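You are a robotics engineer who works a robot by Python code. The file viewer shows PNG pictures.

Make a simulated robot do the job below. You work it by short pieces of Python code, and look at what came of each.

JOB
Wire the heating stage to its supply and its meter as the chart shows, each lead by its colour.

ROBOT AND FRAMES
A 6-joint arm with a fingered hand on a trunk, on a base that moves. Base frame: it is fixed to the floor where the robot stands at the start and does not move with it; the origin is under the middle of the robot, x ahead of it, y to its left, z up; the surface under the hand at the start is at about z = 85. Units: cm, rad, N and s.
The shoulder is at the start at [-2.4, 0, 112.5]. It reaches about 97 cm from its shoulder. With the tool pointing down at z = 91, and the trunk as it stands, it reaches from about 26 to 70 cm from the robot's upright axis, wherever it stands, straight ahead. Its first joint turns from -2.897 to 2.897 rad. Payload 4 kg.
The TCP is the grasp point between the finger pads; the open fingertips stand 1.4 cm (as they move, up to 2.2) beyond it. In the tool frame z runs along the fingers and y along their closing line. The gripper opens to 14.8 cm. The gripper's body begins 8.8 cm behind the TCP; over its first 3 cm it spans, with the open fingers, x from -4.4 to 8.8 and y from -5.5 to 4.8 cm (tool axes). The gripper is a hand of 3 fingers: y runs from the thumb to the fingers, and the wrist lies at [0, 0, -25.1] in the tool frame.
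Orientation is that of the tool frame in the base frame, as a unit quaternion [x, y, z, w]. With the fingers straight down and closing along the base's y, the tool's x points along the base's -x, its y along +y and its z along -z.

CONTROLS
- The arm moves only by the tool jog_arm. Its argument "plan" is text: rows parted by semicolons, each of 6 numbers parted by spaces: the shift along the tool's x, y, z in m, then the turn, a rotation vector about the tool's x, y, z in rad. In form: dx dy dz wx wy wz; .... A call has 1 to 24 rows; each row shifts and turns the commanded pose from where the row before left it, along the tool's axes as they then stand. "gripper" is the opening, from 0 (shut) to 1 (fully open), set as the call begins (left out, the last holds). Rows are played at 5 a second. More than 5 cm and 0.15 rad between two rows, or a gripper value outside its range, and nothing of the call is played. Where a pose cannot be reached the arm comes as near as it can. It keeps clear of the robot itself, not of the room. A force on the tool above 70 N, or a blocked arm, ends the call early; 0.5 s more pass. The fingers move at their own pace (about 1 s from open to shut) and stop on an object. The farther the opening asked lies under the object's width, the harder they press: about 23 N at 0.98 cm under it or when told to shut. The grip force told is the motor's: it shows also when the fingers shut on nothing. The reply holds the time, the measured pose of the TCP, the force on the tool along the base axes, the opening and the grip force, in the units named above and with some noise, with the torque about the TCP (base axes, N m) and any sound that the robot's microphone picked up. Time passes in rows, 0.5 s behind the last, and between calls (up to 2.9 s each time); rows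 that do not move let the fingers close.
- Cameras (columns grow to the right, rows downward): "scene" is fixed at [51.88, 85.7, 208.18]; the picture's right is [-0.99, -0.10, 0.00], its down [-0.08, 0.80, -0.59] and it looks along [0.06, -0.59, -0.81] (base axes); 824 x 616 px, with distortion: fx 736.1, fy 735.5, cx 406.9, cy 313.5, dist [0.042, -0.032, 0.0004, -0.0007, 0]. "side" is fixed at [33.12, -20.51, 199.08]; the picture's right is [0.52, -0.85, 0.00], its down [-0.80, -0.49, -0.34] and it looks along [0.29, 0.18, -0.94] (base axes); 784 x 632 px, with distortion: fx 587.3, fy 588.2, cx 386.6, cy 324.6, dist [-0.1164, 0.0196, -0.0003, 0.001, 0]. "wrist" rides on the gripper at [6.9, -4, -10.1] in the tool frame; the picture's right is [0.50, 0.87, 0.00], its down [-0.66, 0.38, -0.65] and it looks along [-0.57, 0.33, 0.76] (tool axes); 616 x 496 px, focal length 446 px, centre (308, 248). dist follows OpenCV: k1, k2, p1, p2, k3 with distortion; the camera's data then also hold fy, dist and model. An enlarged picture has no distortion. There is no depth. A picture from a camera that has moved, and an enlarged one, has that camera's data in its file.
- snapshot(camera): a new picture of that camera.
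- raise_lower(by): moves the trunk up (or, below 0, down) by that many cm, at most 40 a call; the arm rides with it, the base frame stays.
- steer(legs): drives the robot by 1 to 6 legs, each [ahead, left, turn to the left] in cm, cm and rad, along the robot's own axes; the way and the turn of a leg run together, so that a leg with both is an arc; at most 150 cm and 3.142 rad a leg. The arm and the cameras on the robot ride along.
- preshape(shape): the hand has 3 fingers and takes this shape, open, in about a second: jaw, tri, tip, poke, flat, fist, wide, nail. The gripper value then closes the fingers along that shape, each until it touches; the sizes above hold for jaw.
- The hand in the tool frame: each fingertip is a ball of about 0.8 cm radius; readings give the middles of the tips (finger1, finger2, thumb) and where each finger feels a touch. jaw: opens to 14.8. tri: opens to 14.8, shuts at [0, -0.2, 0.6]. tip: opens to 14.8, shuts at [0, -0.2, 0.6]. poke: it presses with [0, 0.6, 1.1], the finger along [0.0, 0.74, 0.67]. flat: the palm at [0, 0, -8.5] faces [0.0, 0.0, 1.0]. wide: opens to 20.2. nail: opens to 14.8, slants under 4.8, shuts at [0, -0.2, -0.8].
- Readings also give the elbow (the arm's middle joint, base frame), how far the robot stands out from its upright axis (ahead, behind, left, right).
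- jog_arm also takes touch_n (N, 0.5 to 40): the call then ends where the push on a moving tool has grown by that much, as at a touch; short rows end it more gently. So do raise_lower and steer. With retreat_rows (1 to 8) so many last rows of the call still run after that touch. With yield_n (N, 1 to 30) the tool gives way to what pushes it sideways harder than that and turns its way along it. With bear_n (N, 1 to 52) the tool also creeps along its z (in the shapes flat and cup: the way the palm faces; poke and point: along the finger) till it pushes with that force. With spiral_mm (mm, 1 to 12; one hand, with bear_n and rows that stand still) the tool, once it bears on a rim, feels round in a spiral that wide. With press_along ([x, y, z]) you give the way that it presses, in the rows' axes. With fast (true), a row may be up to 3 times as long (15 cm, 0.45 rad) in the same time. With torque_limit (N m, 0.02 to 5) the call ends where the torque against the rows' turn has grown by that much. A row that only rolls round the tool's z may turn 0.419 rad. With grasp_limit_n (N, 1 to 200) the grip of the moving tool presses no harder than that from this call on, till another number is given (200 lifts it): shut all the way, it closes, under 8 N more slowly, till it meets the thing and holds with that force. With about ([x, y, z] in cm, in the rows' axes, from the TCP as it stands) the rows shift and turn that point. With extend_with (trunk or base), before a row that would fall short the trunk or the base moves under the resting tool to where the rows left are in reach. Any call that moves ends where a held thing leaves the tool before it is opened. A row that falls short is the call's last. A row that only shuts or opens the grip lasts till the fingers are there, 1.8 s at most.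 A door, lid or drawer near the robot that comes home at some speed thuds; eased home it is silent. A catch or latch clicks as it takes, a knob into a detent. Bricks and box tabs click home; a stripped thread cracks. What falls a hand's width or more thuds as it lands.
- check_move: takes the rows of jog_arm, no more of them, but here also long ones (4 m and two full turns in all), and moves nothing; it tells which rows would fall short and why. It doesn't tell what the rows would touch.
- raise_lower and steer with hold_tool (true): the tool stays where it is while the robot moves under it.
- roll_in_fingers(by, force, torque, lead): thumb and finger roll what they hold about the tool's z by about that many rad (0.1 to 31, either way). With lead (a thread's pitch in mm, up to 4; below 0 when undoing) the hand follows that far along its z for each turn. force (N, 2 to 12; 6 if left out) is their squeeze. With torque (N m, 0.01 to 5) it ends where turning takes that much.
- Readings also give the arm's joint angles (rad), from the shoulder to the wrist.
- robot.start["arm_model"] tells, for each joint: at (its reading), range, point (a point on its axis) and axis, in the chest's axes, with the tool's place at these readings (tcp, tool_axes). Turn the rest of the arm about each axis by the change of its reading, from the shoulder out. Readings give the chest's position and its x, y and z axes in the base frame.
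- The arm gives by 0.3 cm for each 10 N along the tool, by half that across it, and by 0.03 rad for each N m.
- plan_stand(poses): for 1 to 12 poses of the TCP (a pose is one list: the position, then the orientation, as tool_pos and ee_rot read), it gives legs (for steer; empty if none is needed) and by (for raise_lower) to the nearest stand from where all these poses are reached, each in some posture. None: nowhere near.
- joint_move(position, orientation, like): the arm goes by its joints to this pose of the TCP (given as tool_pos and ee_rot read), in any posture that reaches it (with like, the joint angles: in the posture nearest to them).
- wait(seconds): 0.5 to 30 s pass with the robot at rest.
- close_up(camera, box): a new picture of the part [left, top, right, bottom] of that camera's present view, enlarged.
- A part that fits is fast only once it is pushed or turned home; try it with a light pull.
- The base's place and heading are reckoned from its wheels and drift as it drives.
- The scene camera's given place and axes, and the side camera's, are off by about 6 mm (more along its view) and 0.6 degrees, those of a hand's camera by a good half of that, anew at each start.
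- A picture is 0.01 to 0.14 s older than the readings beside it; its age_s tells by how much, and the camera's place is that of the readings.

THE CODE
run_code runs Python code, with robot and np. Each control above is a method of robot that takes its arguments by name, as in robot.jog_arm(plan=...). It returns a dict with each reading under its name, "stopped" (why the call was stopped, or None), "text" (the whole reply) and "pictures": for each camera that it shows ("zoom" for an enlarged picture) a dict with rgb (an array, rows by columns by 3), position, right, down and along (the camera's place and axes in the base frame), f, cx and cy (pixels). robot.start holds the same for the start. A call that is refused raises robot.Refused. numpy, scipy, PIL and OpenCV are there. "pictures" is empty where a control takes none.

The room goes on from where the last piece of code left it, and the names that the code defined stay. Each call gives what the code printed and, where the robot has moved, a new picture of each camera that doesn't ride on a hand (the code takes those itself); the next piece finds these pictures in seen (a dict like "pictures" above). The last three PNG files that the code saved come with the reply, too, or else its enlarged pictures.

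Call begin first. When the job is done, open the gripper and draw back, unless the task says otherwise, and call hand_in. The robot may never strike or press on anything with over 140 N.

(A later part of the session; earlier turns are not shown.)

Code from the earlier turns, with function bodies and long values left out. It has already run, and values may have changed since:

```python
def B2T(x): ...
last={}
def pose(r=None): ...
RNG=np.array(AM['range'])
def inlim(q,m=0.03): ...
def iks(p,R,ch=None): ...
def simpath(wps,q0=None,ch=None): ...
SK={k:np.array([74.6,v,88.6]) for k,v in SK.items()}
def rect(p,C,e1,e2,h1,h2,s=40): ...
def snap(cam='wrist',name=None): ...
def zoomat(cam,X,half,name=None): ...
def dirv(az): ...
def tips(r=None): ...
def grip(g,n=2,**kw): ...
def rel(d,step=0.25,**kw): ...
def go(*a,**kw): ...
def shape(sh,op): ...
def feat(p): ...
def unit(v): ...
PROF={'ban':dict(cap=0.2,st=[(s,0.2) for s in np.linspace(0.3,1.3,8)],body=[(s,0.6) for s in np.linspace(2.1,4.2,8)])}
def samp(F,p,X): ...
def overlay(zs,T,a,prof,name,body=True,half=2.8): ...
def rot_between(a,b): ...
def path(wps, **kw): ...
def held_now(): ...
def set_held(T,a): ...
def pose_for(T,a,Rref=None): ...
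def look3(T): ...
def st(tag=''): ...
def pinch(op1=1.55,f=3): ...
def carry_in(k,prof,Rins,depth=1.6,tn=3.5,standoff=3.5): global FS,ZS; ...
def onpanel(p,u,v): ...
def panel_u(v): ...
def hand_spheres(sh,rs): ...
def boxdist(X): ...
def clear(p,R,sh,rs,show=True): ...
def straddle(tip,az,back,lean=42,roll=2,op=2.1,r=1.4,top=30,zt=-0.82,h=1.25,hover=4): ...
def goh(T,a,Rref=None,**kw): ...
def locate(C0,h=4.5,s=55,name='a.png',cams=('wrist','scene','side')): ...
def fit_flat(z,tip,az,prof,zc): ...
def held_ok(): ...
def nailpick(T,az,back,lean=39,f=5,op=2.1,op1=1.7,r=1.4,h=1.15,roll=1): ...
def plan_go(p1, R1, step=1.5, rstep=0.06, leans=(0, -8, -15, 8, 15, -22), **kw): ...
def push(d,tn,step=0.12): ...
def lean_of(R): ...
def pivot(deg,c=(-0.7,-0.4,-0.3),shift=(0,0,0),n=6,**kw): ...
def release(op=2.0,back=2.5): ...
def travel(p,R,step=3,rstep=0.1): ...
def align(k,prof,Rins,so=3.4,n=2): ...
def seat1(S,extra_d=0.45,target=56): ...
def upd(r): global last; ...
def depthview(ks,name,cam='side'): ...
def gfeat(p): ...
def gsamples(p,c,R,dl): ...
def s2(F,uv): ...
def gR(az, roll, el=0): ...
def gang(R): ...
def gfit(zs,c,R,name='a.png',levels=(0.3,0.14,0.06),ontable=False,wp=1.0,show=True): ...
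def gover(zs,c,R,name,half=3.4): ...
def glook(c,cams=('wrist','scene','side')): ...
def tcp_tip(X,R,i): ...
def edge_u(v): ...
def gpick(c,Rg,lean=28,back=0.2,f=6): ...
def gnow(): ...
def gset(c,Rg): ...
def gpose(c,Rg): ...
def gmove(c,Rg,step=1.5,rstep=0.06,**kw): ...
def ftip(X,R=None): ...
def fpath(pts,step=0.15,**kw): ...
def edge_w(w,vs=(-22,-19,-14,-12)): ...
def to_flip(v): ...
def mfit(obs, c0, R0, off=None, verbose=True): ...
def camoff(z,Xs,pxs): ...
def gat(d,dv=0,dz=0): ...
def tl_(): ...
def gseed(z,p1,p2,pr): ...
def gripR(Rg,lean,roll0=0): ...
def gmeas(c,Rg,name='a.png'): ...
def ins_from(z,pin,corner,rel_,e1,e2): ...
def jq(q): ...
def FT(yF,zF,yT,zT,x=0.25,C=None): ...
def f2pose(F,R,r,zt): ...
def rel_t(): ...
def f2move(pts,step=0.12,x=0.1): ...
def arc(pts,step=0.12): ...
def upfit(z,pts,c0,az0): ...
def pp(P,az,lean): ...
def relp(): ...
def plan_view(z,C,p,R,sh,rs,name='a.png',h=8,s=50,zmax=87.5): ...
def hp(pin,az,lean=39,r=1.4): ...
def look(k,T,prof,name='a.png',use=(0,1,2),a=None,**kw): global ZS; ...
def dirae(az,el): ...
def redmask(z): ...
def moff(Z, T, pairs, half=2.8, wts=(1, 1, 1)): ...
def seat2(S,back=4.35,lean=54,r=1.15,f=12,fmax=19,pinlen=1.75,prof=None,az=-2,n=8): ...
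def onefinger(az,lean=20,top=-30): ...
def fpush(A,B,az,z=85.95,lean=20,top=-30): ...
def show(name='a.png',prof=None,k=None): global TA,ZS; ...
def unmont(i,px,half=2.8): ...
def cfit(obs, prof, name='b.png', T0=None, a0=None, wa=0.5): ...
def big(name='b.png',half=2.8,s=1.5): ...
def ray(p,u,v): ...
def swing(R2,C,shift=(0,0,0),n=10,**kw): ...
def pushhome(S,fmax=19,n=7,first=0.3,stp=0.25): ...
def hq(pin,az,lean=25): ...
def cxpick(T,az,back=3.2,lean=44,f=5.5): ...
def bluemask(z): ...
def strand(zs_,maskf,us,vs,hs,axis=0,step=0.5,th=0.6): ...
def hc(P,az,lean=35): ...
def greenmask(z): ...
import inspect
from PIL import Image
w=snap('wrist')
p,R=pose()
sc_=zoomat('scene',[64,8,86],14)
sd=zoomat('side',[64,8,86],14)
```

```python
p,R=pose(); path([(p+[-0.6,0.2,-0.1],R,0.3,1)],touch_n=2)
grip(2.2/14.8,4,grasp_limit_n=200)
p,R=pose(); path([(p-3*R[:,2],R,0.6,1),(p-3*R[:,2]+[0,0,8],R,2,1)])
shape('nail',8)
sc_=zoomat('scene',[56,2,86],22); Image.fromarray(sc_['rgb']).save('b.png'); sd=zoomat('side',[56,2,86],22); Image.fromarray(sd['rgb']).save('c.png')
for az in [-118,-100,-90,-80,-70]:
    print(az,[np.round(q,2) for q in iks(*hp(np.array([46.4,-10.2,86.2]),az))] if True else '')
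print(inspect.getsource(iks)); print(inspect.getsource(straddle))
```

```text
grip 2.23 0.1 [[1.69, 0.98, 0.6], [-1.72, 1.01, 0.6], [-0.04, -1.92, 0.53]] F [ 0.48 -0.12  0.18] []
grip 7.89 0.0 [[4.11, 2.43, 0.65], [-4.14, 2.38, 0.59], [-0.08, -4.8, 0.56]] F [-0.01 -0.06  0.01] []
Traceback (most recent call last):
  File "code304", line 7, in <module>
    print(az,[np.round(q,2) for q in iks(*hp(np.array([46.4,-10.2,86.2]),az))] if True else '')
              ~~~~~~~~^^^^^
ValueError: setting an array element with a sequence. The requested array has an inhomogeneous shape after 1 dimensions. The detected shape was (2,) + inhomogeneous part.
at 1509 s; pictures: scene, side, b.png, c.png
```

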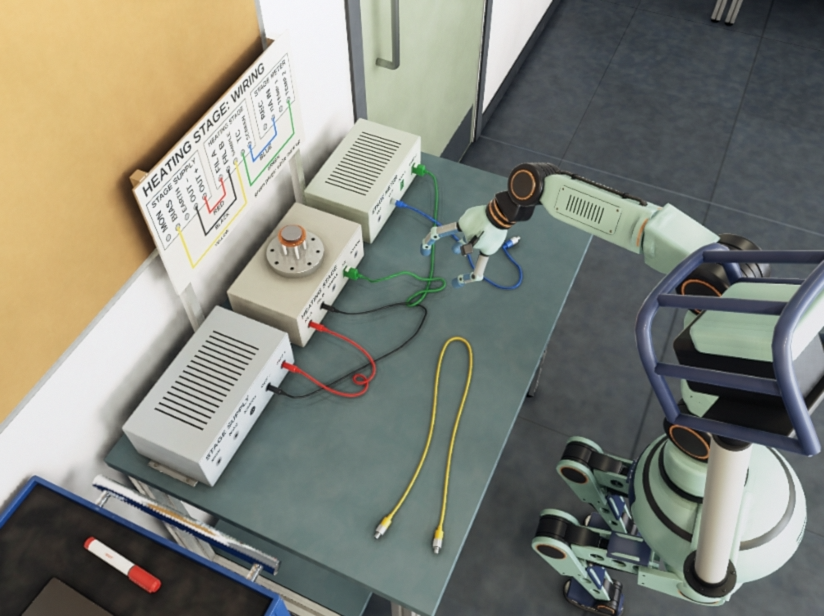

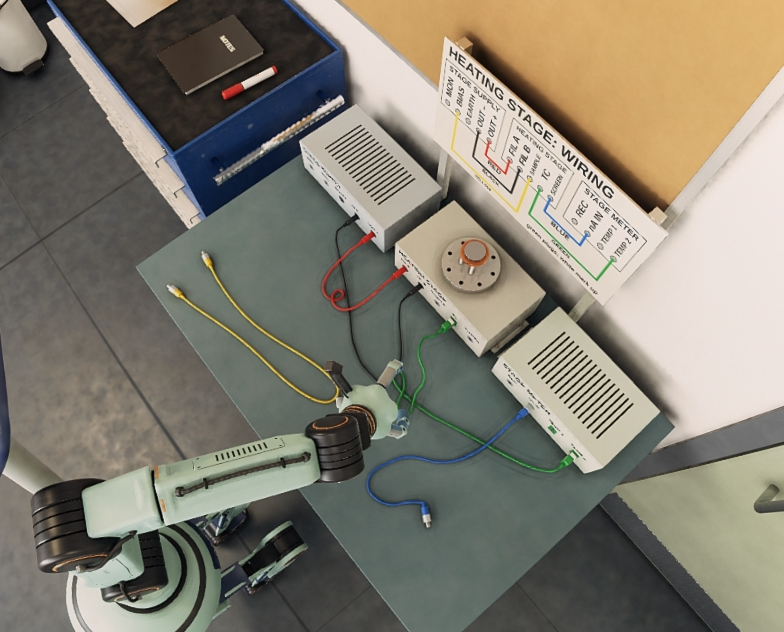

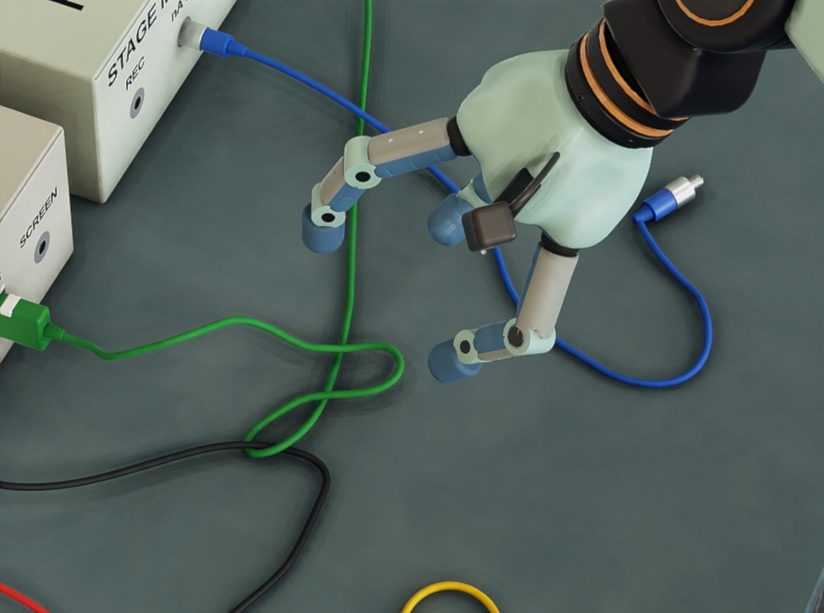

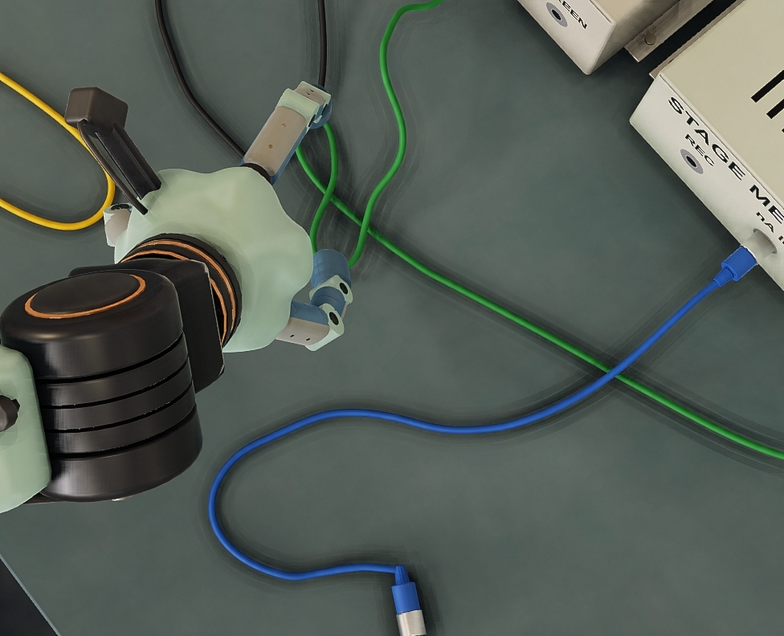

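```python
print(last['joint angles'])
for az in [-118,-100,-90,-80,-70]:
    print(az,iks(*hp(np.array([46.4,-10.2,86.2]),az)))
strand([sc_,sd],greenmask,np.arange(53,71,0.1),np.arange(5,17,0.1),np.arange(85,92,0.1),axis=0,step=1)
```

```text
[0.374, -0.087, 0.0, 1.67, 0.604, 0.93, 0.054]
-118 [(array([ 0.28,  0.34,  0.  ,  1.44,  2.52, -1.33, -0.09]), True), (array([ 0.28,  0.34,  0.  ,  1.44, -0.62,  1.33,  3.05]), False)]
-100 [(array([ 0.28,  0.22,  0.  ,  1.63,  2.44, -1.09, -0.26]), True), (array([ 0.28,  0.22,  0.  ,  1.63, -0.7 ,  1.09,  2.88]), True)]
-90 [(array([ 0.29,  0.16,  0.  ,  1.73,  2.4 , -0.94, -0.37]), True), (array([ 0.29,  0.16,  0.  ,  1.73, -0.74,  0.94,  2.78]), True)]
-80 [(array([ 0.31,  0.1 ,  0.  ,  1.82,  2.38, -0.8 , -0.49]), True), (array([ 0.31,  0.1 ,  0.  ,  1.82, -0.76,  0.8 ,  2.65]), True)]
-70 [(array([ 0.35,  0.05,  0.  ,  1.89,  2.39, -0.64, -0.64]), True), (array([ 0.35,  0.05,  0.  ,  1.89, -0.76,  0.64,  2.5 ]), True)]
55.0 [(array([55.  ,  7.6 , 88.29]), 3.8)]
56.0 [(array([56.  ,  5.5 , 86.48]), 0.4), (array([56.  ,  8.49, 87.66]), 4.4)]
57.0 [(array([57.  ,  5.81, 86.41]), 0.8), (array([57.  ,  9.44, 90.42]), 6.2)]
58.0 [(array([58.  ,  8.38, 86.78]), 6.9)]
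59.0 [(array([59.  ,  7.21, 86.8 ]), 1.0), (array([59.  , 10.55, 88.93]), 6.5)]
60.0 [(array([60.  ,  7.64, 87.13]), 0.8), (array([60. , 11.6, 85.5]), 1.1)]
61.0 [(array([61.  ,  7.84, 87.6 ]), 0.8)]
62.0 [(array([62.  ,  8.15, 88.26]), 0.9)]
63.0 [(array([63.  ,  9.18, 89.36]), 1.4)]
64.0 [(array([64.  , 11.83, 90.83]), 1.3)]
65.0 [(array([65.  , 13.16, 91.03]), 0.8)]
66.0 [(array([66.  , 13.76, 90.7 ]), 0.6)]
67.0 [(array([67.  , 14.24, 90.29]), 0.6)]
68.0 [(array([68.  , 14.33, 89.72]), 0.5)]
69.0 [(array([69.  , 13.84, 89.25]), 0.7)]
70.0 [(array([70.  , 13.54, 88.94]), 0.3)]
at 1509 s; pictures: none, as the robot has not moved
```

```python
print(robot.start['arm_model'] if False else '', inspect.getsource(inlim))
for lean in [15,20,25,30]:
    print(lean,iks(*hq(np.array([46.4,-10.2,86.2]),-118,lean)))
for lean in [15,20,25,30]:
    print('rev',lean,iks(*hq(np.array([46.4,-10.2,86.2]),62,lean)))
print(LIM if 'LIM' in globals() else None)
```

```text
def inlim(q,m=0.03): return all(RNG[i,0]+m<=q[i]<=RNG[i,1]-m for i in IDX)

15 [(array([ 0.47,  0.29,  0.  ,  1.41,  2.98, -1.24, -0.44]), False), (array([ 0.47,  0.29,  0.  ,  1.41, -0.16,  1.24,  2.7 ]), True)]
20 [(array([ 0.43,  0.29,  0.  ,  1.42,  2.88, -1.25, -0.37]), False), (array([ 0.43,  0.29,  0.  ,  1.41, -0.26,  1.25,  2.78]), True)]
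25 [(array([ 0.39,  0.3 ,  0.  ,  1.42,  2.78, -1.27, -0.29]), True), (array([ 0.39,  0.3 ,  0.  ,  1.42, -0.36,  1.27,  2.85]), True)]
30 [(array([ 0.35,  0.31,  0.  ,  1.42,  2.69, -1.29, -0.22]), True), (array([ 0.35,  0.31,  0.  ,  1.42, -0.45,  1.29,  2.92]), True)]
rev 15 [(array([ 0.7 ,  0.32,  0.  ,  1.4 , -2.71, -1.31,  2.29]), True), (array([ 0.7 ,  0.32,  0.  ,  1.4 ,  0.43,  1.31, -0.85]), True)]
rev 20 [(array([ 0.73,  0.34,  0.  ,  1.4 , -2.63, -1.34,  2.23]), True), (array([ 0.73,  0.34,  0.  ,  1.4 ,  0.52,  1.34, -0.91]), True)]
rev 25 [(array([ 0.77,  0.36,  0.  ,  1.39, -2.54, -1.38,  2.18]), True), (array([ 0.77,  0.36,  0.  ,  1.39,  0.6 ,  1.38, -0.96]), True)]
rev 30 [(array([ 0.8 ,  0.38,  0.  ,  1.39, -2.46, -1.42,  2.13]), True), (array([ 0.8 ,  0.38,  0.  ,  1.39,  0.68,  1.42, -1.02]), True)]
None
at 1509 s; pictures: none, as the robot has not moved
```

```python
print(RNG)
p1,R1=hq(np.array([46.4,-10.2,93.0]),-118,28)
pm,Rm=hq(np.array([50,-3,98.0]),-48,28)
ok,qs=simpath([(pm,Rm),(p1+[0,0,3],R1),(p1,R1)]); print(ok,qs[-1],np.abs(np.diff(qs,axis=0)).max())
assert ok
go(pm,Rm,quiet=True); go(p1+[0,0,3],R1,quiet=True); go(p1,R1,quiet=True)
zz=locate([45.9,-11.2,85.72],h=4,s=62); print(last['joint angles'])
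```

```text
[[-2.86  2.86]
 [-1.47  2.06]
 [ 0.    0.  ]
 [ 0.03  2.57]
 [-2.86  2.86]
 [-2.01  2.01]
 [-3.    3.  ]]
True [ 0.38  0.27  0.    1.28 -0.4   1.44  2.81] 0.044815678708191364
[0.375, 0.271, 0.0, 1.285, -0.405, 1.433, 2.813]
at 1514 s; pictures: scene, side, a.png
```

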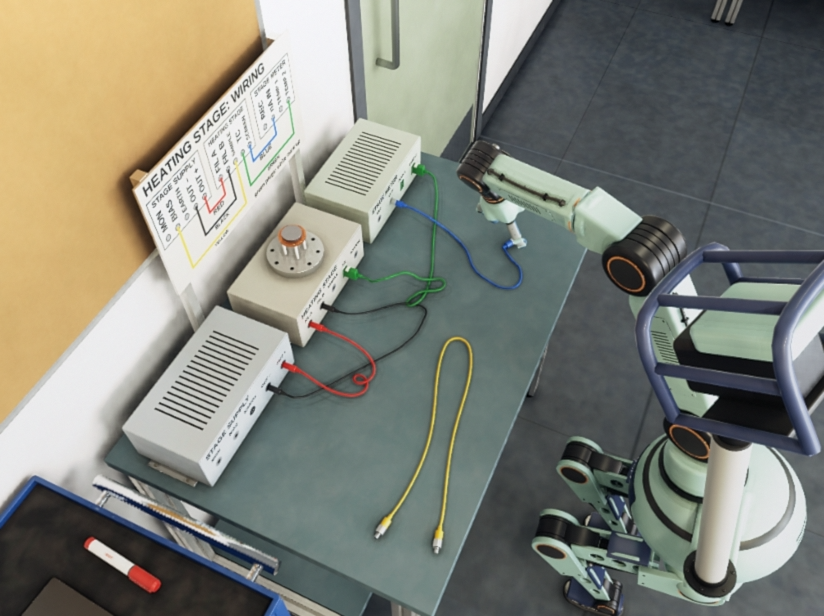

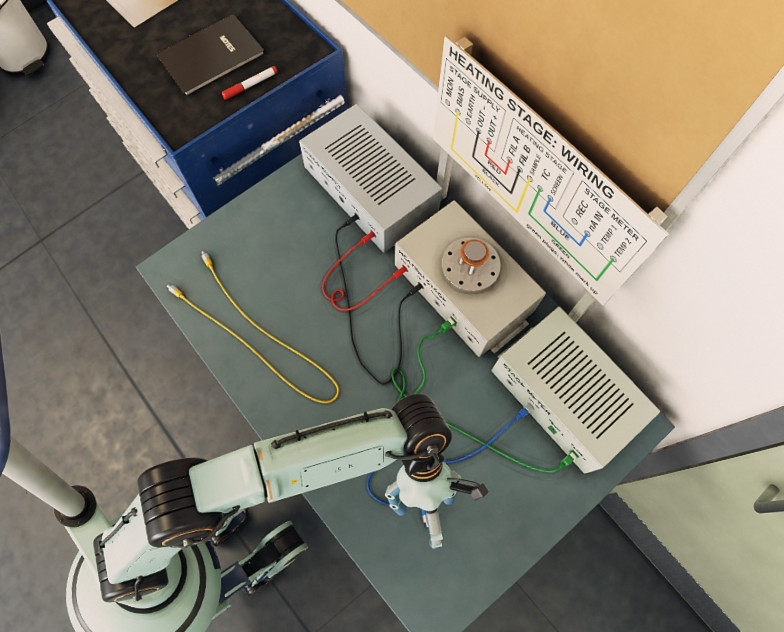

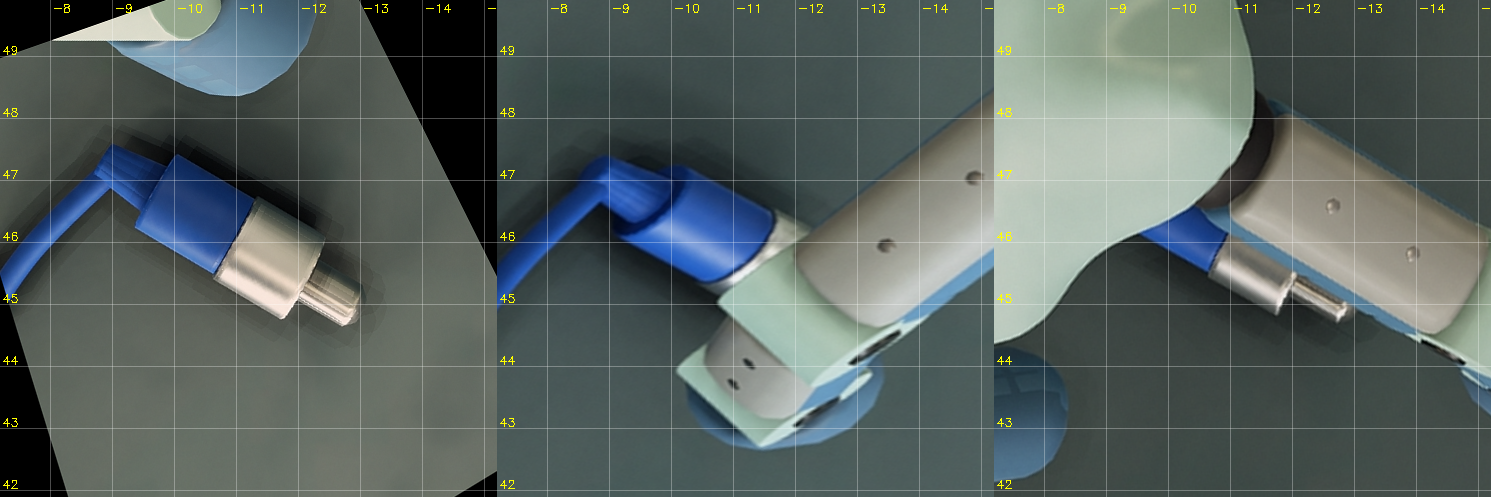

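```python
T=np.array([44.88,-12.97,85.72]); az=-120.7
# plan of the relocation
lean=27
def plan_reloc(pins,azs,lean):
    return [hq(np.array(p),a,lean) for p,a in zip(pins,azs)]
W=plan_reloc([(46.4,-10.4,89),(51,-6,90),(57,-2,90),(62,1,89.5),(65,2,87.5)],[-120.7,-85,-45,-15,0],lean)
ok,qs=simpath(W); print(ok,qs[-1],np.abs(np.diff(qs,axis=0)).max())
print(clear(*hq(np.array([65,2,86.2]),0,lean),'nail',2.2))
Z=cxpick(T,az,back=3.1,lean=lean)
```

```text
True [0.3  0.36 0.   1.28 0.26 0.83 0.64] 0.046825466264274196
clear box 3.71 f11 table 0.21 f20
(np.float64(3.714816265919115), np.float64(0.21042802239979608))
grip 2.47 0.2 [[1.72, 1.02, -0.79], [-1.79, 1.01, -0.79], [0.02, -2.17, -0.82]] F [-0.03 -0.13 -0.02] []
clear box 19.84 cam table 0.26 f20
go2 err [-0.02 -0.04  0.03] ang 0.005 F [ 0.32 -0.32  0.3 ] []
STOP stopped in row 12: the force on the tool changed by as much as was asked; the commanded pose now lies on the row's line, as far along as the tool got
[[ 45.16 -12.26   2.31]
 [ 45.11  -9.13   0.94]
 [ 48.23 -10.89   1.  ]] ["stopped in row 12: the force on the tool changed by as much as was asked; the commanded pose now lies on the row's line, as far along as the tool got"]
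bear [ 46.02 -11.21  85.6 ] [[1.64, 0.9, -0.78], [-1.51, 0.95, -0.85], [0.0, -1.87, -0.81]] [87.13 85.97 85.93] [ 0.97 -0.35  3.11] 0.0 []
grip 1.51 4.9 [[1.38, 0.78, -0.9], [-1.15, 0.74, -0.9], [-0.02, -1.5, -0.97]] F [-0.2  -0.49  4.22] ['touch: [[0.85, 0.55, -0.53], [-0.84, 0.31, -0.46], [-0.33, -1.02, -0.74]]']
along [0.9, 2.87, 3.03] z [2.09 1.07 1.11]
lifted t 1527.8 tip [ 44.94 -12.83  88.04] op 1.41 3.5 F [-1.01 -0.13 -0.9 ] [[0.9, 0.29, -0.14], [-0.88, 0.25, -0.4], [-0.32, -1.07, -0.63]] None
[[1.3, 0.75, -0.93], [-1.24, 0.75, -0.79], [-0.02, -1.5, -0.97]]
at 1528 s; pictures: scene, side, a.png
```

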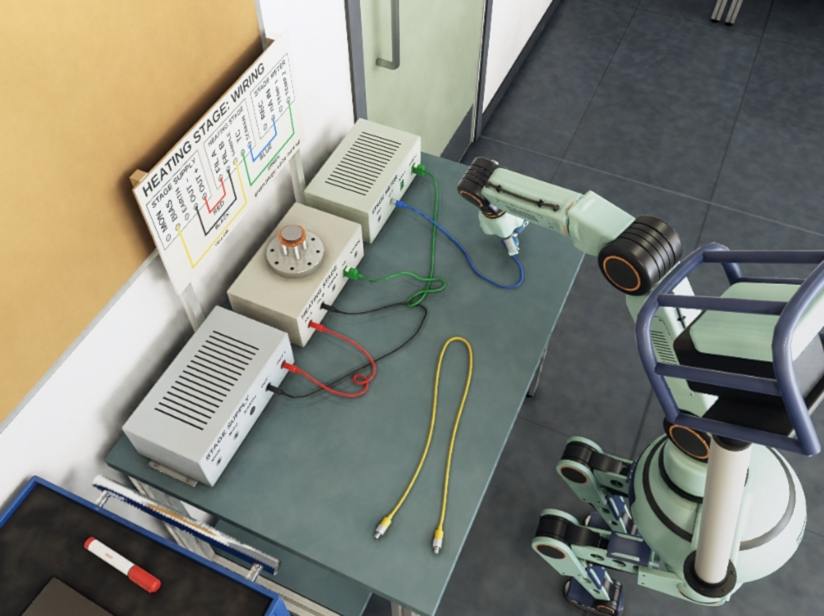

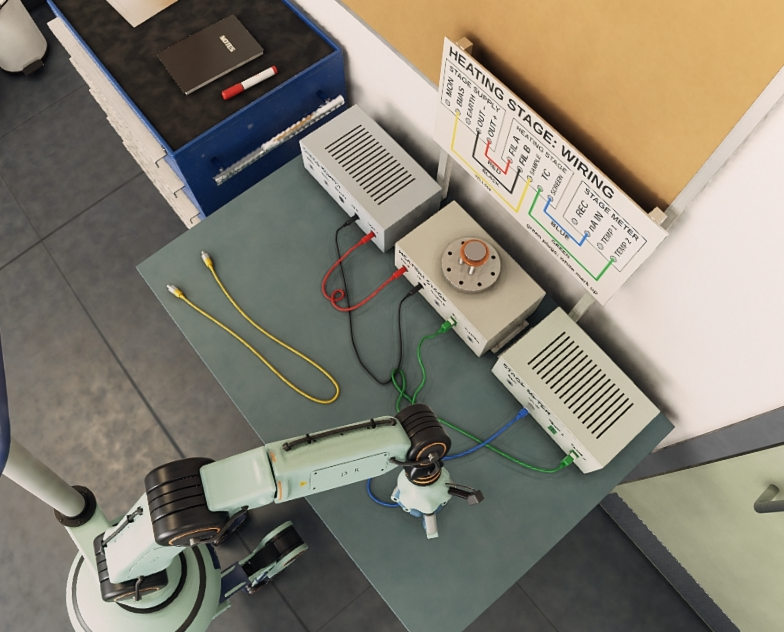

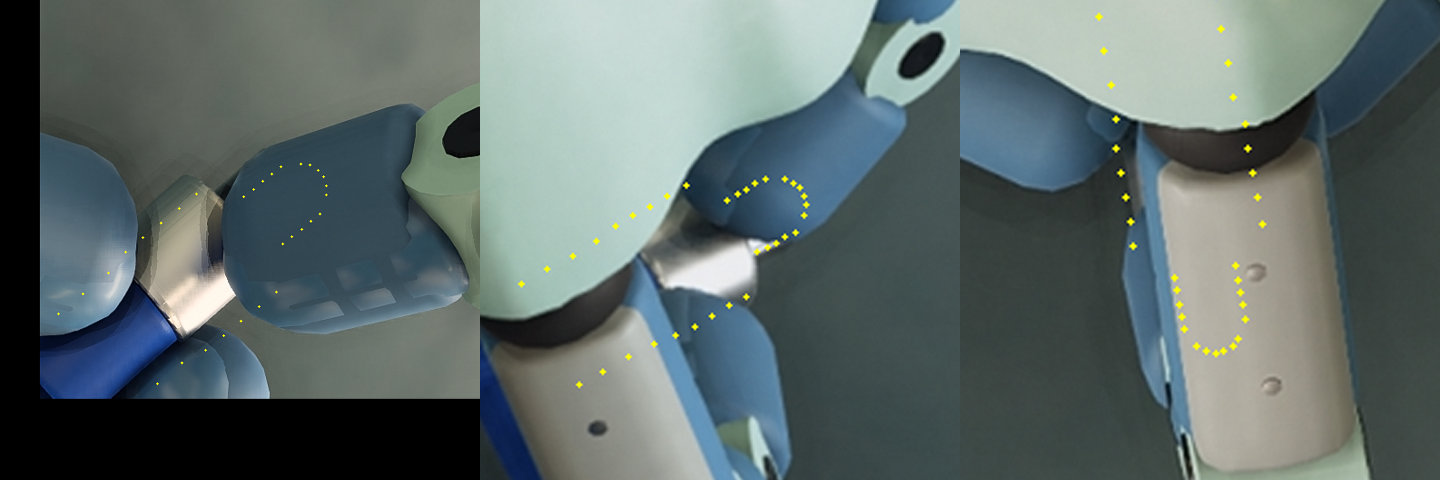

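```python
W=plan_reloc([(51,-6,89.2),(57,-2,89.4),(62,1,89.0),(65.5,2.2,88.0),(66,2.3,86.9)],[-85,-45,-15,0,0],lean)
ok,qs=simpath(W); assert ok
path([(p,R,2.2,0.135) for p,R in W]); st('carried'); print(last['fingertips'])
r=rel([0,0,-0.9],step=0.2,touch_n=2.5,quiet=True); st('down'); print(tips())
Z=show('a.png',PROF['cx'])
```

```text
carried t 1531.9 tip [68.79  2.21 86.57] op 1.41 3.7 F [-0.    0.63  0.  ] [[0.79, 0.33, -0.22], [-0.85, 0.19, -0.42], [-0.39, -1.0, -0.51]] None
[[1.14, 0.71, -0.94], [-1.24, 0.75, -0.79], [-0.02, -1.5, -0.97]]
down t 1533.2 tip [68.91  2.3  85.9 ] op 1.44 4.0 F [-1.07 -1.2   2.4 ] [[0.76, 0.39, -0.29], [-0.89, 0.15, -0.36], [-0.33, -0.88, -0.55]] None
[[67.76  2.32 87.18]
 [66.02  1.09 86.11]
 [65.87  3.65 86.24]]
at 1533 s; pictures: scene, side, a.png
```

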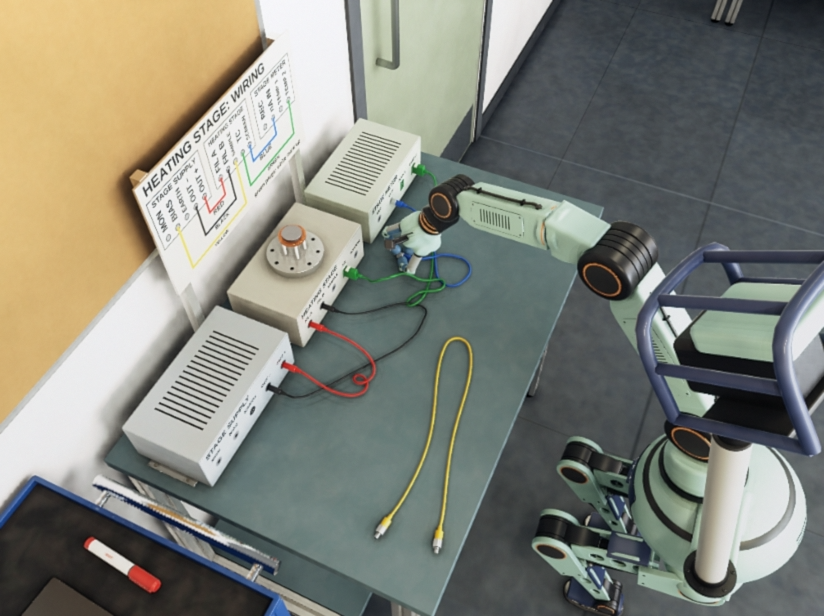

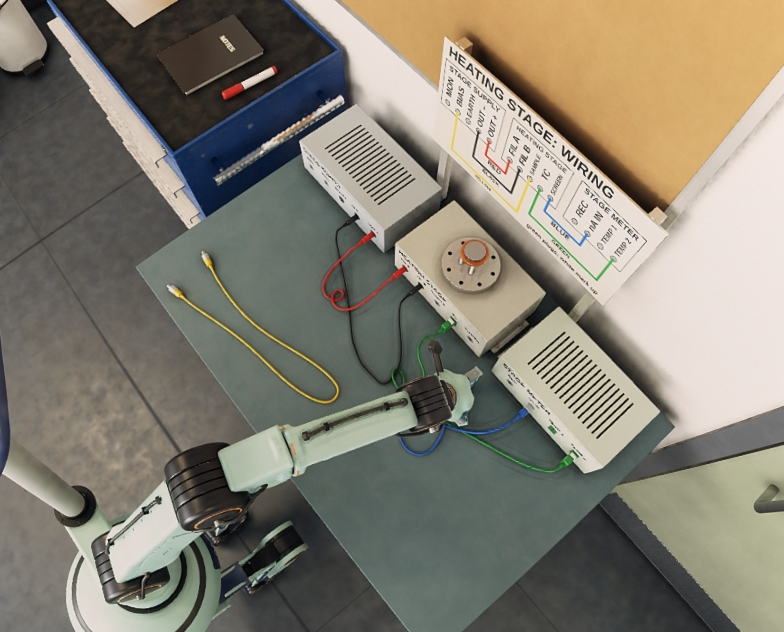

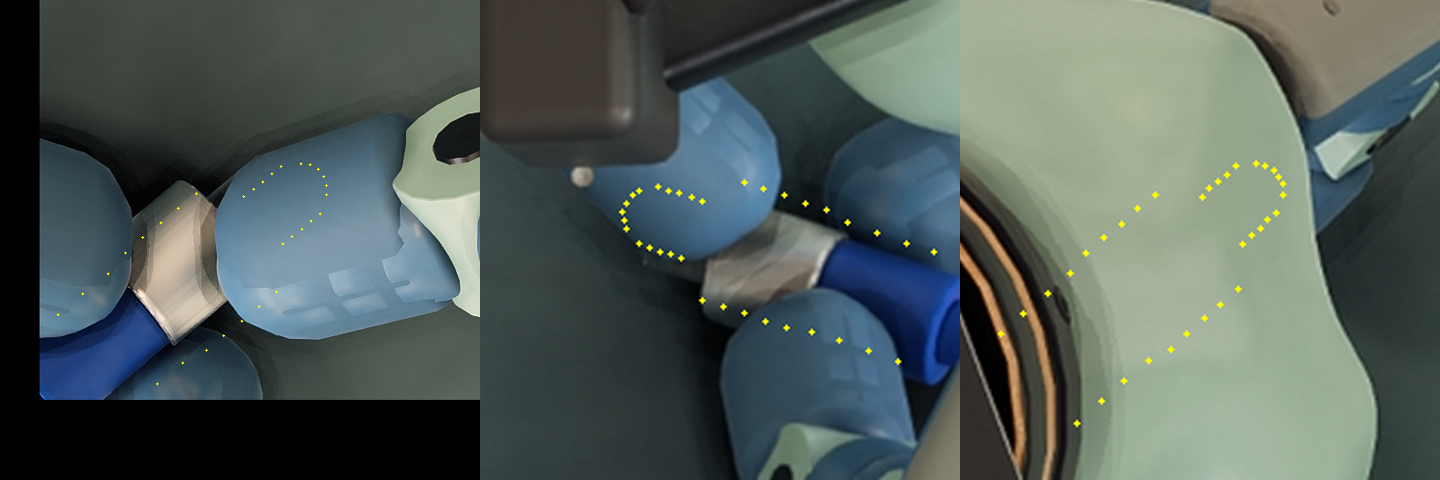

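```python
grip(2.6/14.8,4,grasp_limit_n=200)
p,R=pose(); path([(p+[0,0,1.5],R,0.5,1),(p+[-1,0,6],R,1.5,1)])
grip(7/14.8,4)
zz=locate([67,2.3,85.72],h=4,s=62)
sc_=zoomat('scene',[60,0,86],16); Image.fromarray(sc_['rgb']).save('b.png'); sd=zoomat('side',[60,0,86],16); Image.fromarray(sd['rgb']).save('c.png')
```

```text
grip 2.66 0.1 [[1.86, 1.11, -0.79], [-1.85, 1.05, -0.76], [0.02, -2.15, -0.79]] F [-0.08 -0.07  1.58] ['touch: [-, [-2.41, 0.79, -0.12], [-0.43, -2.38, -0.13]]']
grip 7.0 0.0 [[3.71, 2.18, 0.43], [-3.74, 2.26, 0.43], [-0.04, -4.33, 0.5]] F [-0.04  0.04 -0.12] []
at 1539 s; pictures: scene, side, a.png, b.png, c.png
```

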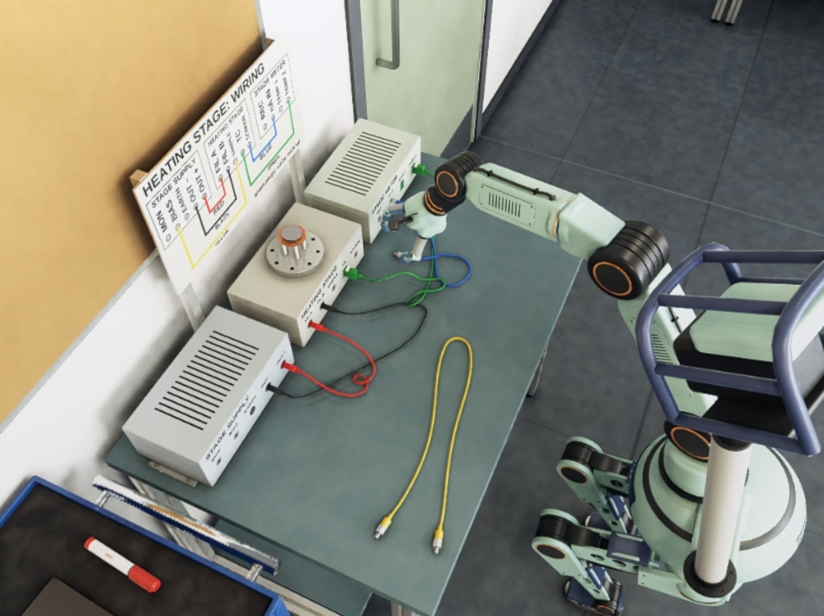

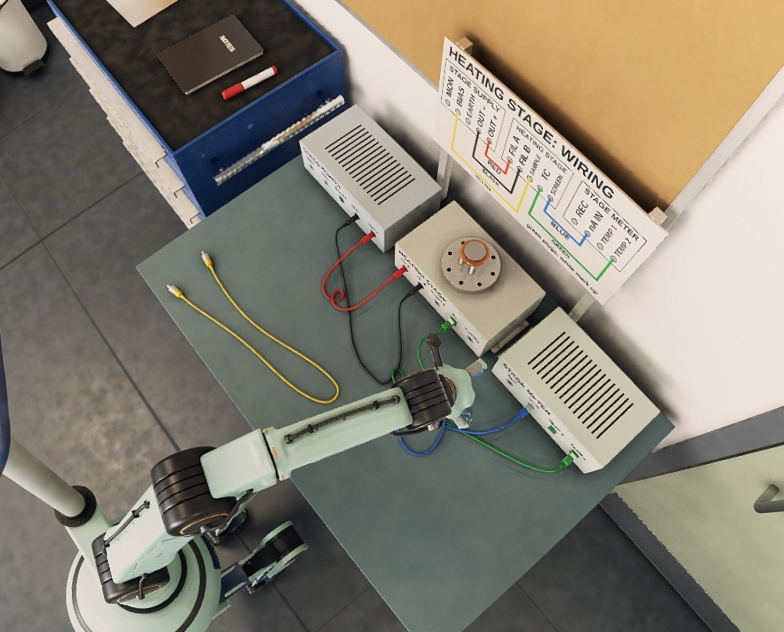

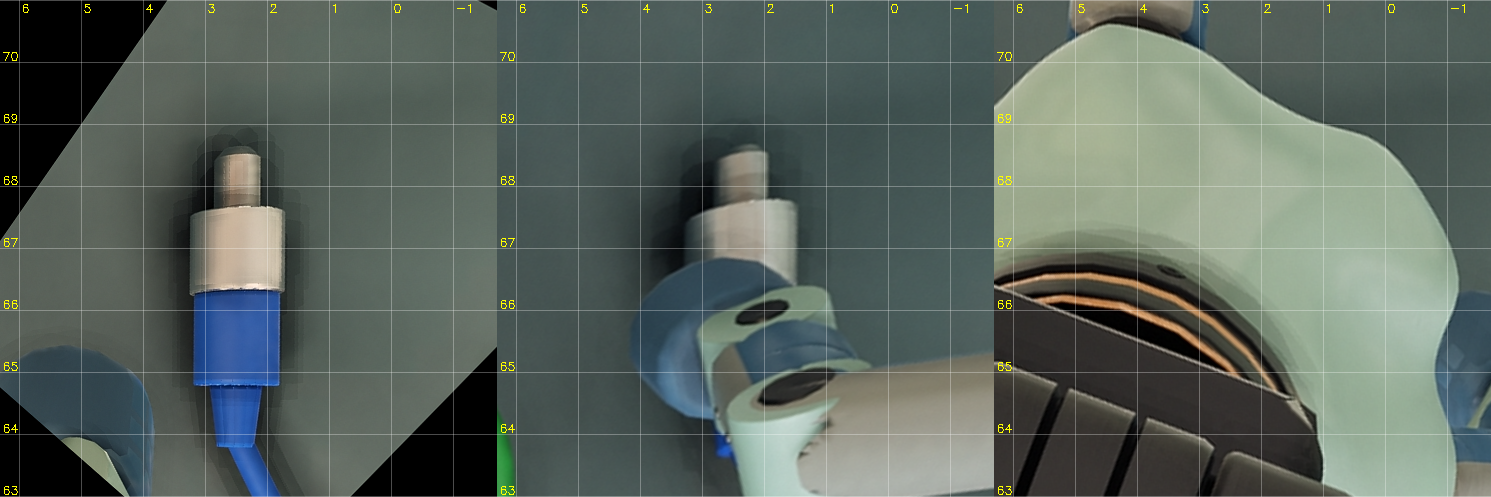

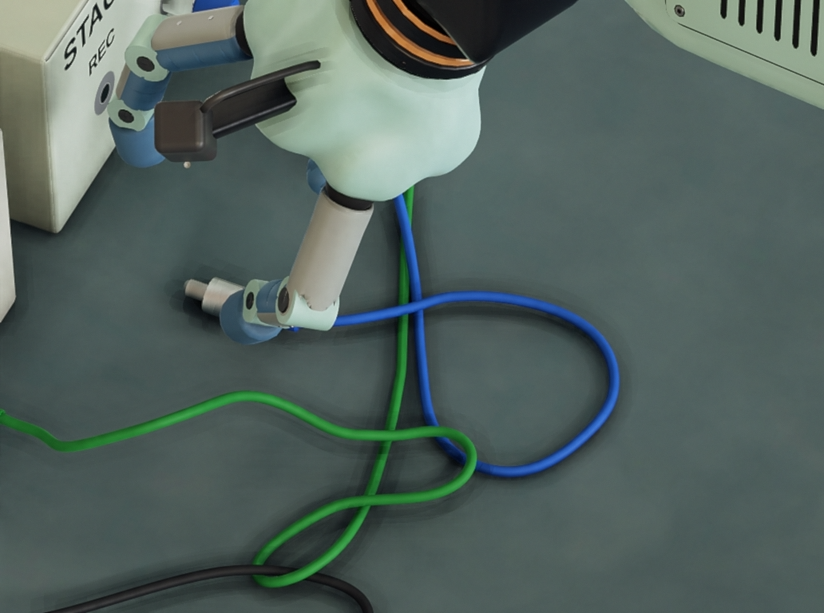

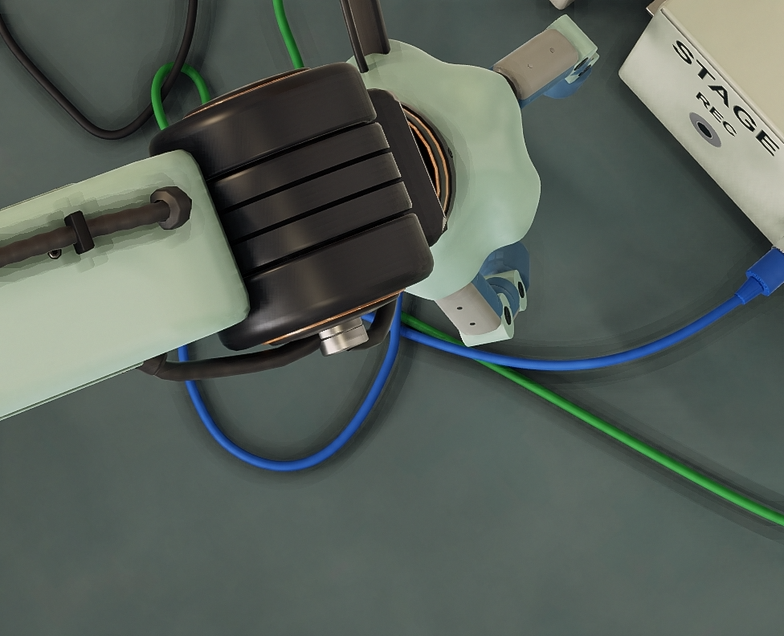

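```python
T=np.array([68.65,2.45,85.72]); az=-0.7; S=SK['SCREEN']
grip(2.5/14.8,6,grasp_limit_n=200)
go(*hp(np.array([65.0,2.5,91.5]),az),quiet=True)
Z=cxpick(T,az,back=3.25,lean=39)
```

```text
grip 2.43 0.1 [[1.82, 1.01, -0.81], [-1.82, 0.99, -0.83], [0.05, -2.13, -0.77]] F [-0.13 -0.13  0.11] []
grip 2.46 0.0 [[1.82, 1.01, -0.81], [-1.82, 0.99, -0.83], [0.05, -2.13, -0.77]] F [-0.21 -0.04  0.01] []
clear box 4.80 f11 table -0.04 f20
go2 err [-0.12 -0.15 -0.07] ang 0.002 F [ 0.13 -0.06  0.3 ] []
STOP stopped in row 11: the force on the tool changed by as much as was asked; the commanded pose now lies on the row's line, as far along as the tool got
[[67.5   2.33  2.93]
 [65.14  0.65  0.97]
 [65.14  4.23  0.98]] ['touch: [-, [-3.94, 1.77, -0.78], -]']
bear [66.48  2.31 85.95] [[1.62, 0.95, -0.91], [-1.53, 1.06, -0.81], [-0.02, -1.79, -0.93]] [87.84 86.06 86.12] [ 0.18 -0.03  3.43] 0.1 ['touch: [-, [-3.8, 1.7, -0.8], [-0.49, -4.14, -0.8]]']
grip 1.07 5.2 [[0.8, 0.41, -1.09], [-1.13, 0.89, -0.79], [-0.02, -1.42, -0.87]] F [-0.27 -0.17  4.07] ['touch: [[0.36, 0.03, -0.41], [-1.05, 0.22, -0.29], [-0.38, -0.85, -0.09]]']
along [2.32, 3.24, 3.44] z [2.28 1.12 1.11]
lifted t 1554.1 tip [68.77  2.25 87.99] op 0.88 3.9 F [-0.38  0.51 -0.2 ] [[0.33, 0.09, -0.31], [-0.96, 0.21, -0.51], [-0.41, -0.73, -0.36]] None
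[[0.8, 0.31, -0.99], [-1.13, 0.89, -0.79], [0.02, -1.25, -0.79]]
at 1554 s; pictures: scene, side, a.png
```

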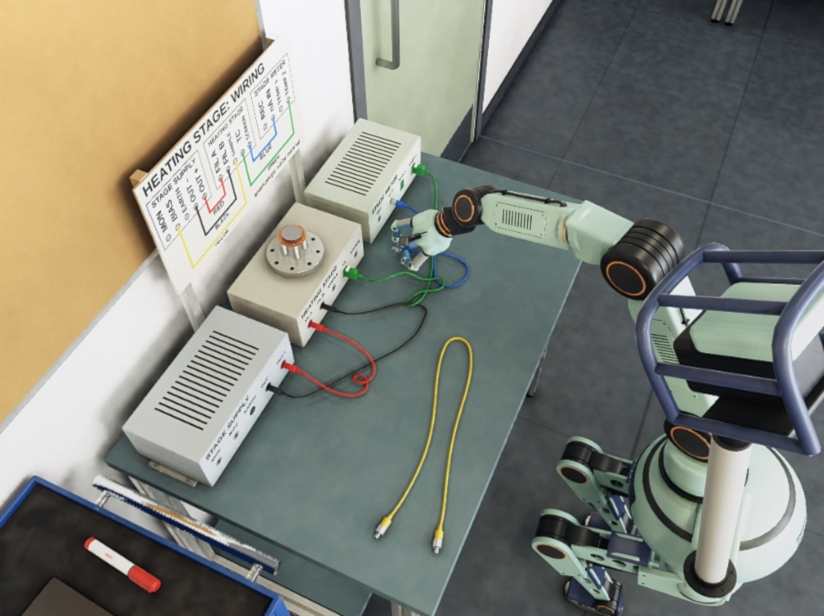

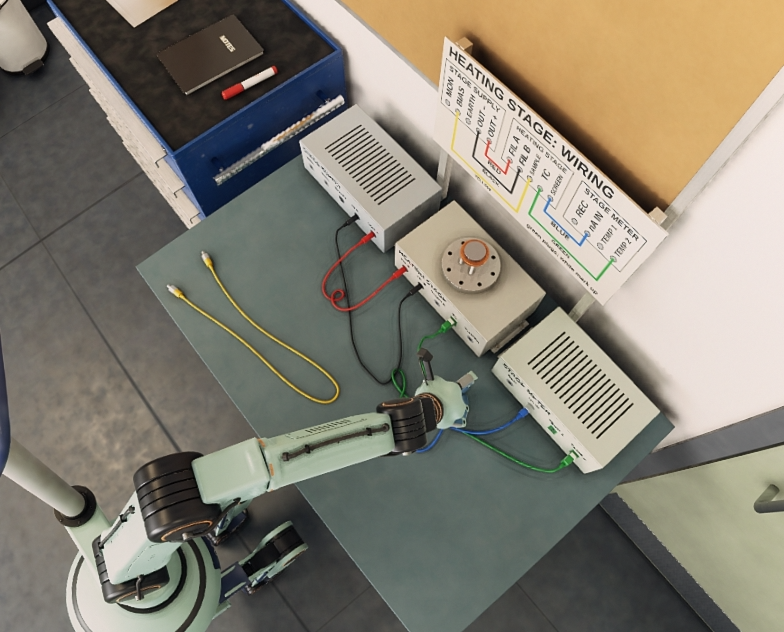

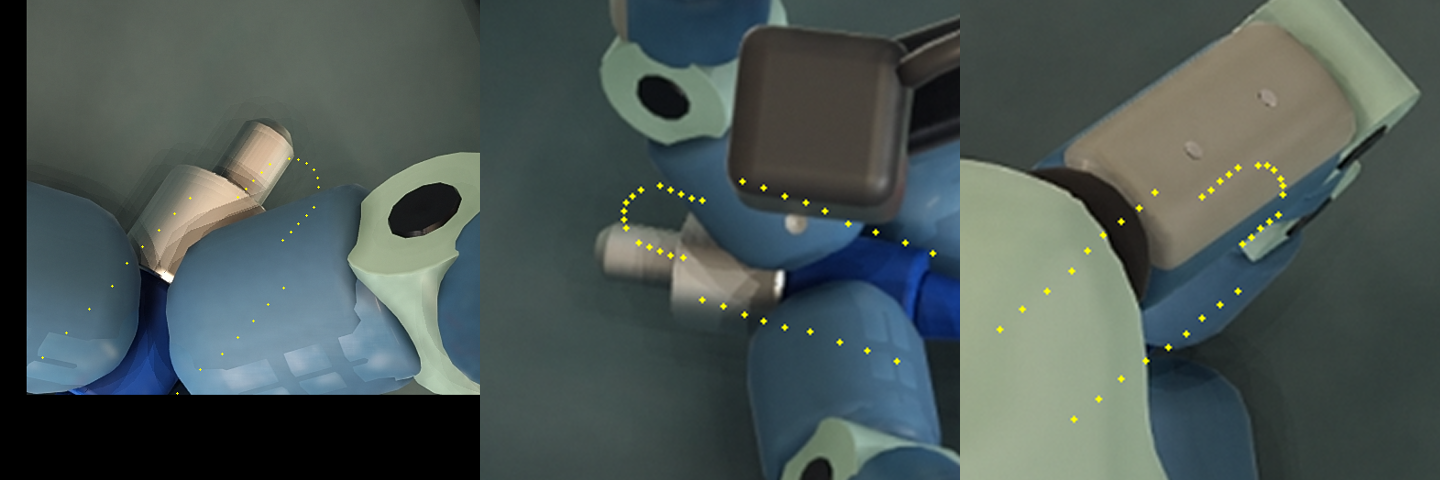

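```python
def setdown(h=2.4):
    p,R=pose(); path([(p-[0,0,h-0.6],R,0.6,1)]); rel([0,0,-0.9],step=0.2,touch_n=2.5,quiet=True)
    grip(2.6/14.8,4,grasp_limit_n=200)
    p,R=pose(); path([(p+[0,0,1.5],R,0.5,1),(p+[0,0,6],R,1.5,1)])
setdown()
grip(6/14.8,4)
zz=locate([67,2.3,85.72],h=4,s=62)
```

```text
STOP stopped in row 5: the force on the tool changed by as much as was asked; the commanded pose now lies on the row's line, as far along as the tool got
grip 2.7 0.1 [[1.83, 1.15, -0.8], [-1.95, 1.16, -0.74], [0.04, -2.12, -0.77]] F [0.45 0.52 2.72] ['touch: [-, [-4.19, 1.91, -0.84], -]']
grip 5.93 0.0 [[3.31, 1.82, -0.14], [-3.28, 1.86, -0.03], [0.04, -3.73, -0.08]] F [-0.09  0.05  0.17] []
at 1562 s; pictures: scene, side, a.png
```

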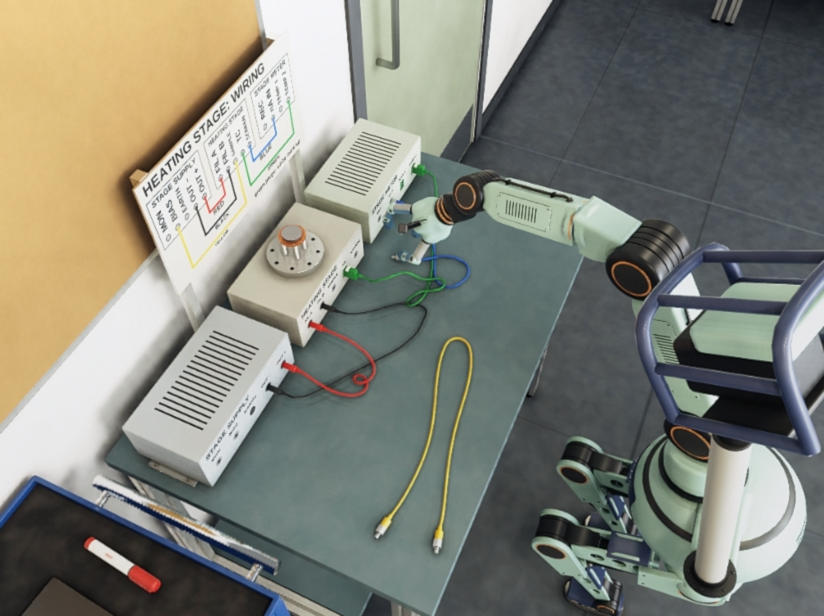

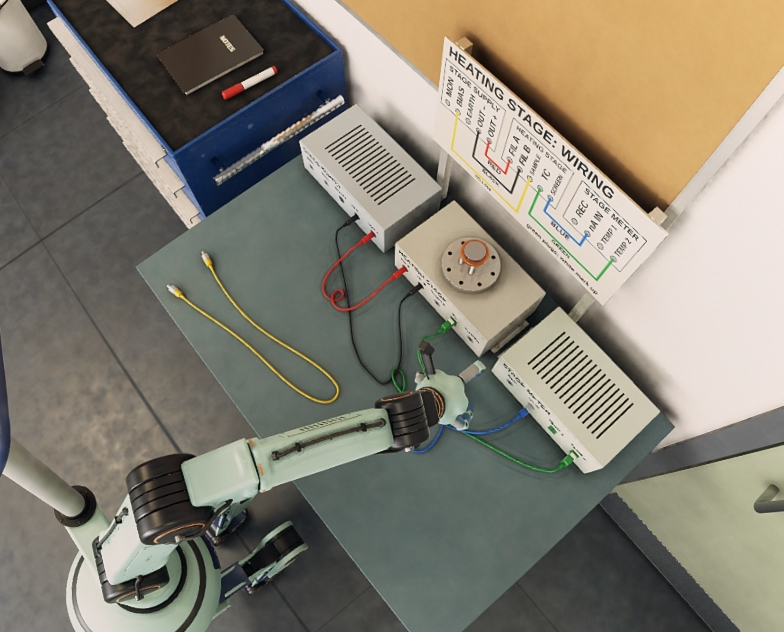

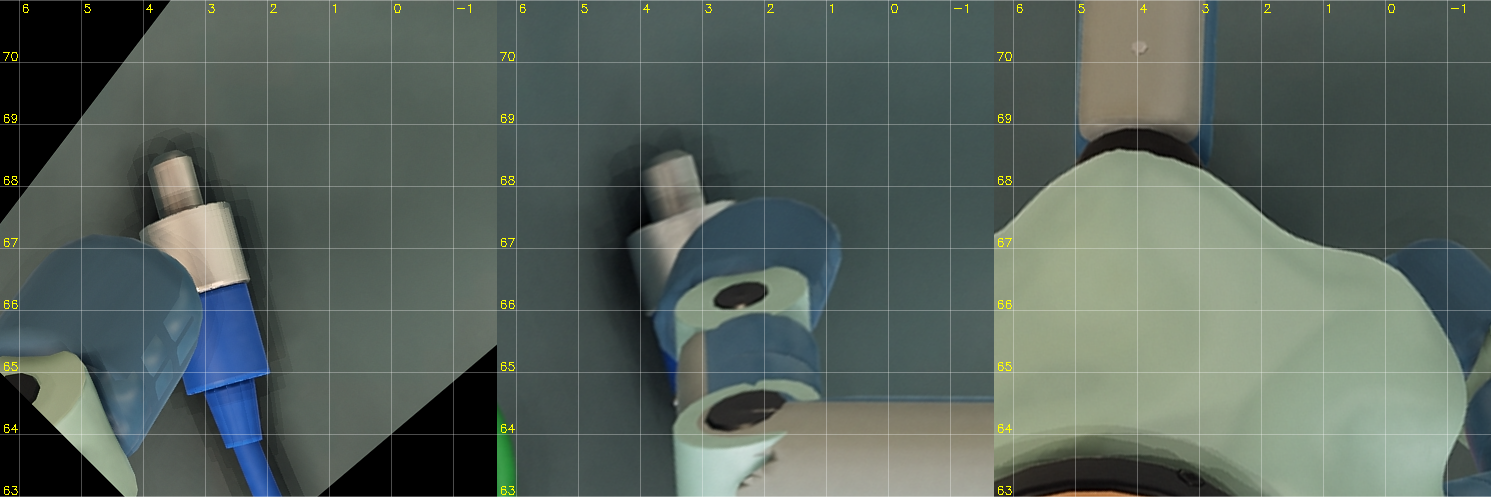

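```python
def cxview(T,az,name='a.png'):
    # plug-aligned top view from the wrist camera; up = along az, right = right of plug
    C=T-2.5*dirv(az); z=zoomat('wrist',C,4.5); d=dirv(az); rt=np.array([d[1],-d[0],0])
    im=np.ascontiguousarray(rect(z,C,rt,-d,2.5,3.5,100))
    import cv2
    for x in [-0.72,-0.35,0,0.35,0.72]: cv2.line(im,(int(250+100*x),0),(int(250+100*x),700),(255,255,0) if x==0 else (255,0,255),1)
    for b in [0,1.05,2.4,3.9]: cv2.line(im,(120,int(100+100*b)),(380,int(100+100*b)),(0,255,255),1)
    for t in tips():
        q=t-C; cv2.circle(im,(int(250+100*(q@rt)),int(350-100*(q@d))),5,(255,0,0),-1)
    Image.fromarray(im).save(name)
    print('tips (back,right,z)',[(round(float((T-t)@d),2),round(float((t-T)@rt),2),round(float(t[2]-85),2)) for t in tips()])
T=np.array([68.58,3.58,85.72]); az=13.9
grip(2.5/14.8,6,grasp_limit_n=200)
straddle(T,az,3.15,lean=38,roll=1,op=2.5,r=1.55,h=1.25)
cxview(T,az)
```

```text
grip 2.37 0.0 [[1.67, 1.05, -0.81], [-1.68, 0.97, -0.82], [-0.02, -2.12, -0.79]] F [-0.12 -0.12 -0.08] []
clear box 4.77 f11 table -0.01 f20
go2 err [ 0.13 -0.01 -0.07] ang 0.001 F [ 1.04  0.98 -0.1 ] []
STOP stopped in row 12: the force on the tool changed by as much as was asked; the commanded pose now lies on the row's line, as far along as the tool got
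[[67.71  3.13  2.93]
 [65.83  1.05  1.1 ]
 [64.92  4.44  1.07]] ['touch: [-, [-4.01, 1.83, -0.79], -]']
tips (back,right,z) [(0.95, 0.22, 2.93), (3.28, 1.8, 1.1), (3.35, -1.71, 1.07)]
at 1570 s; pictures: scene, side, a.png
```

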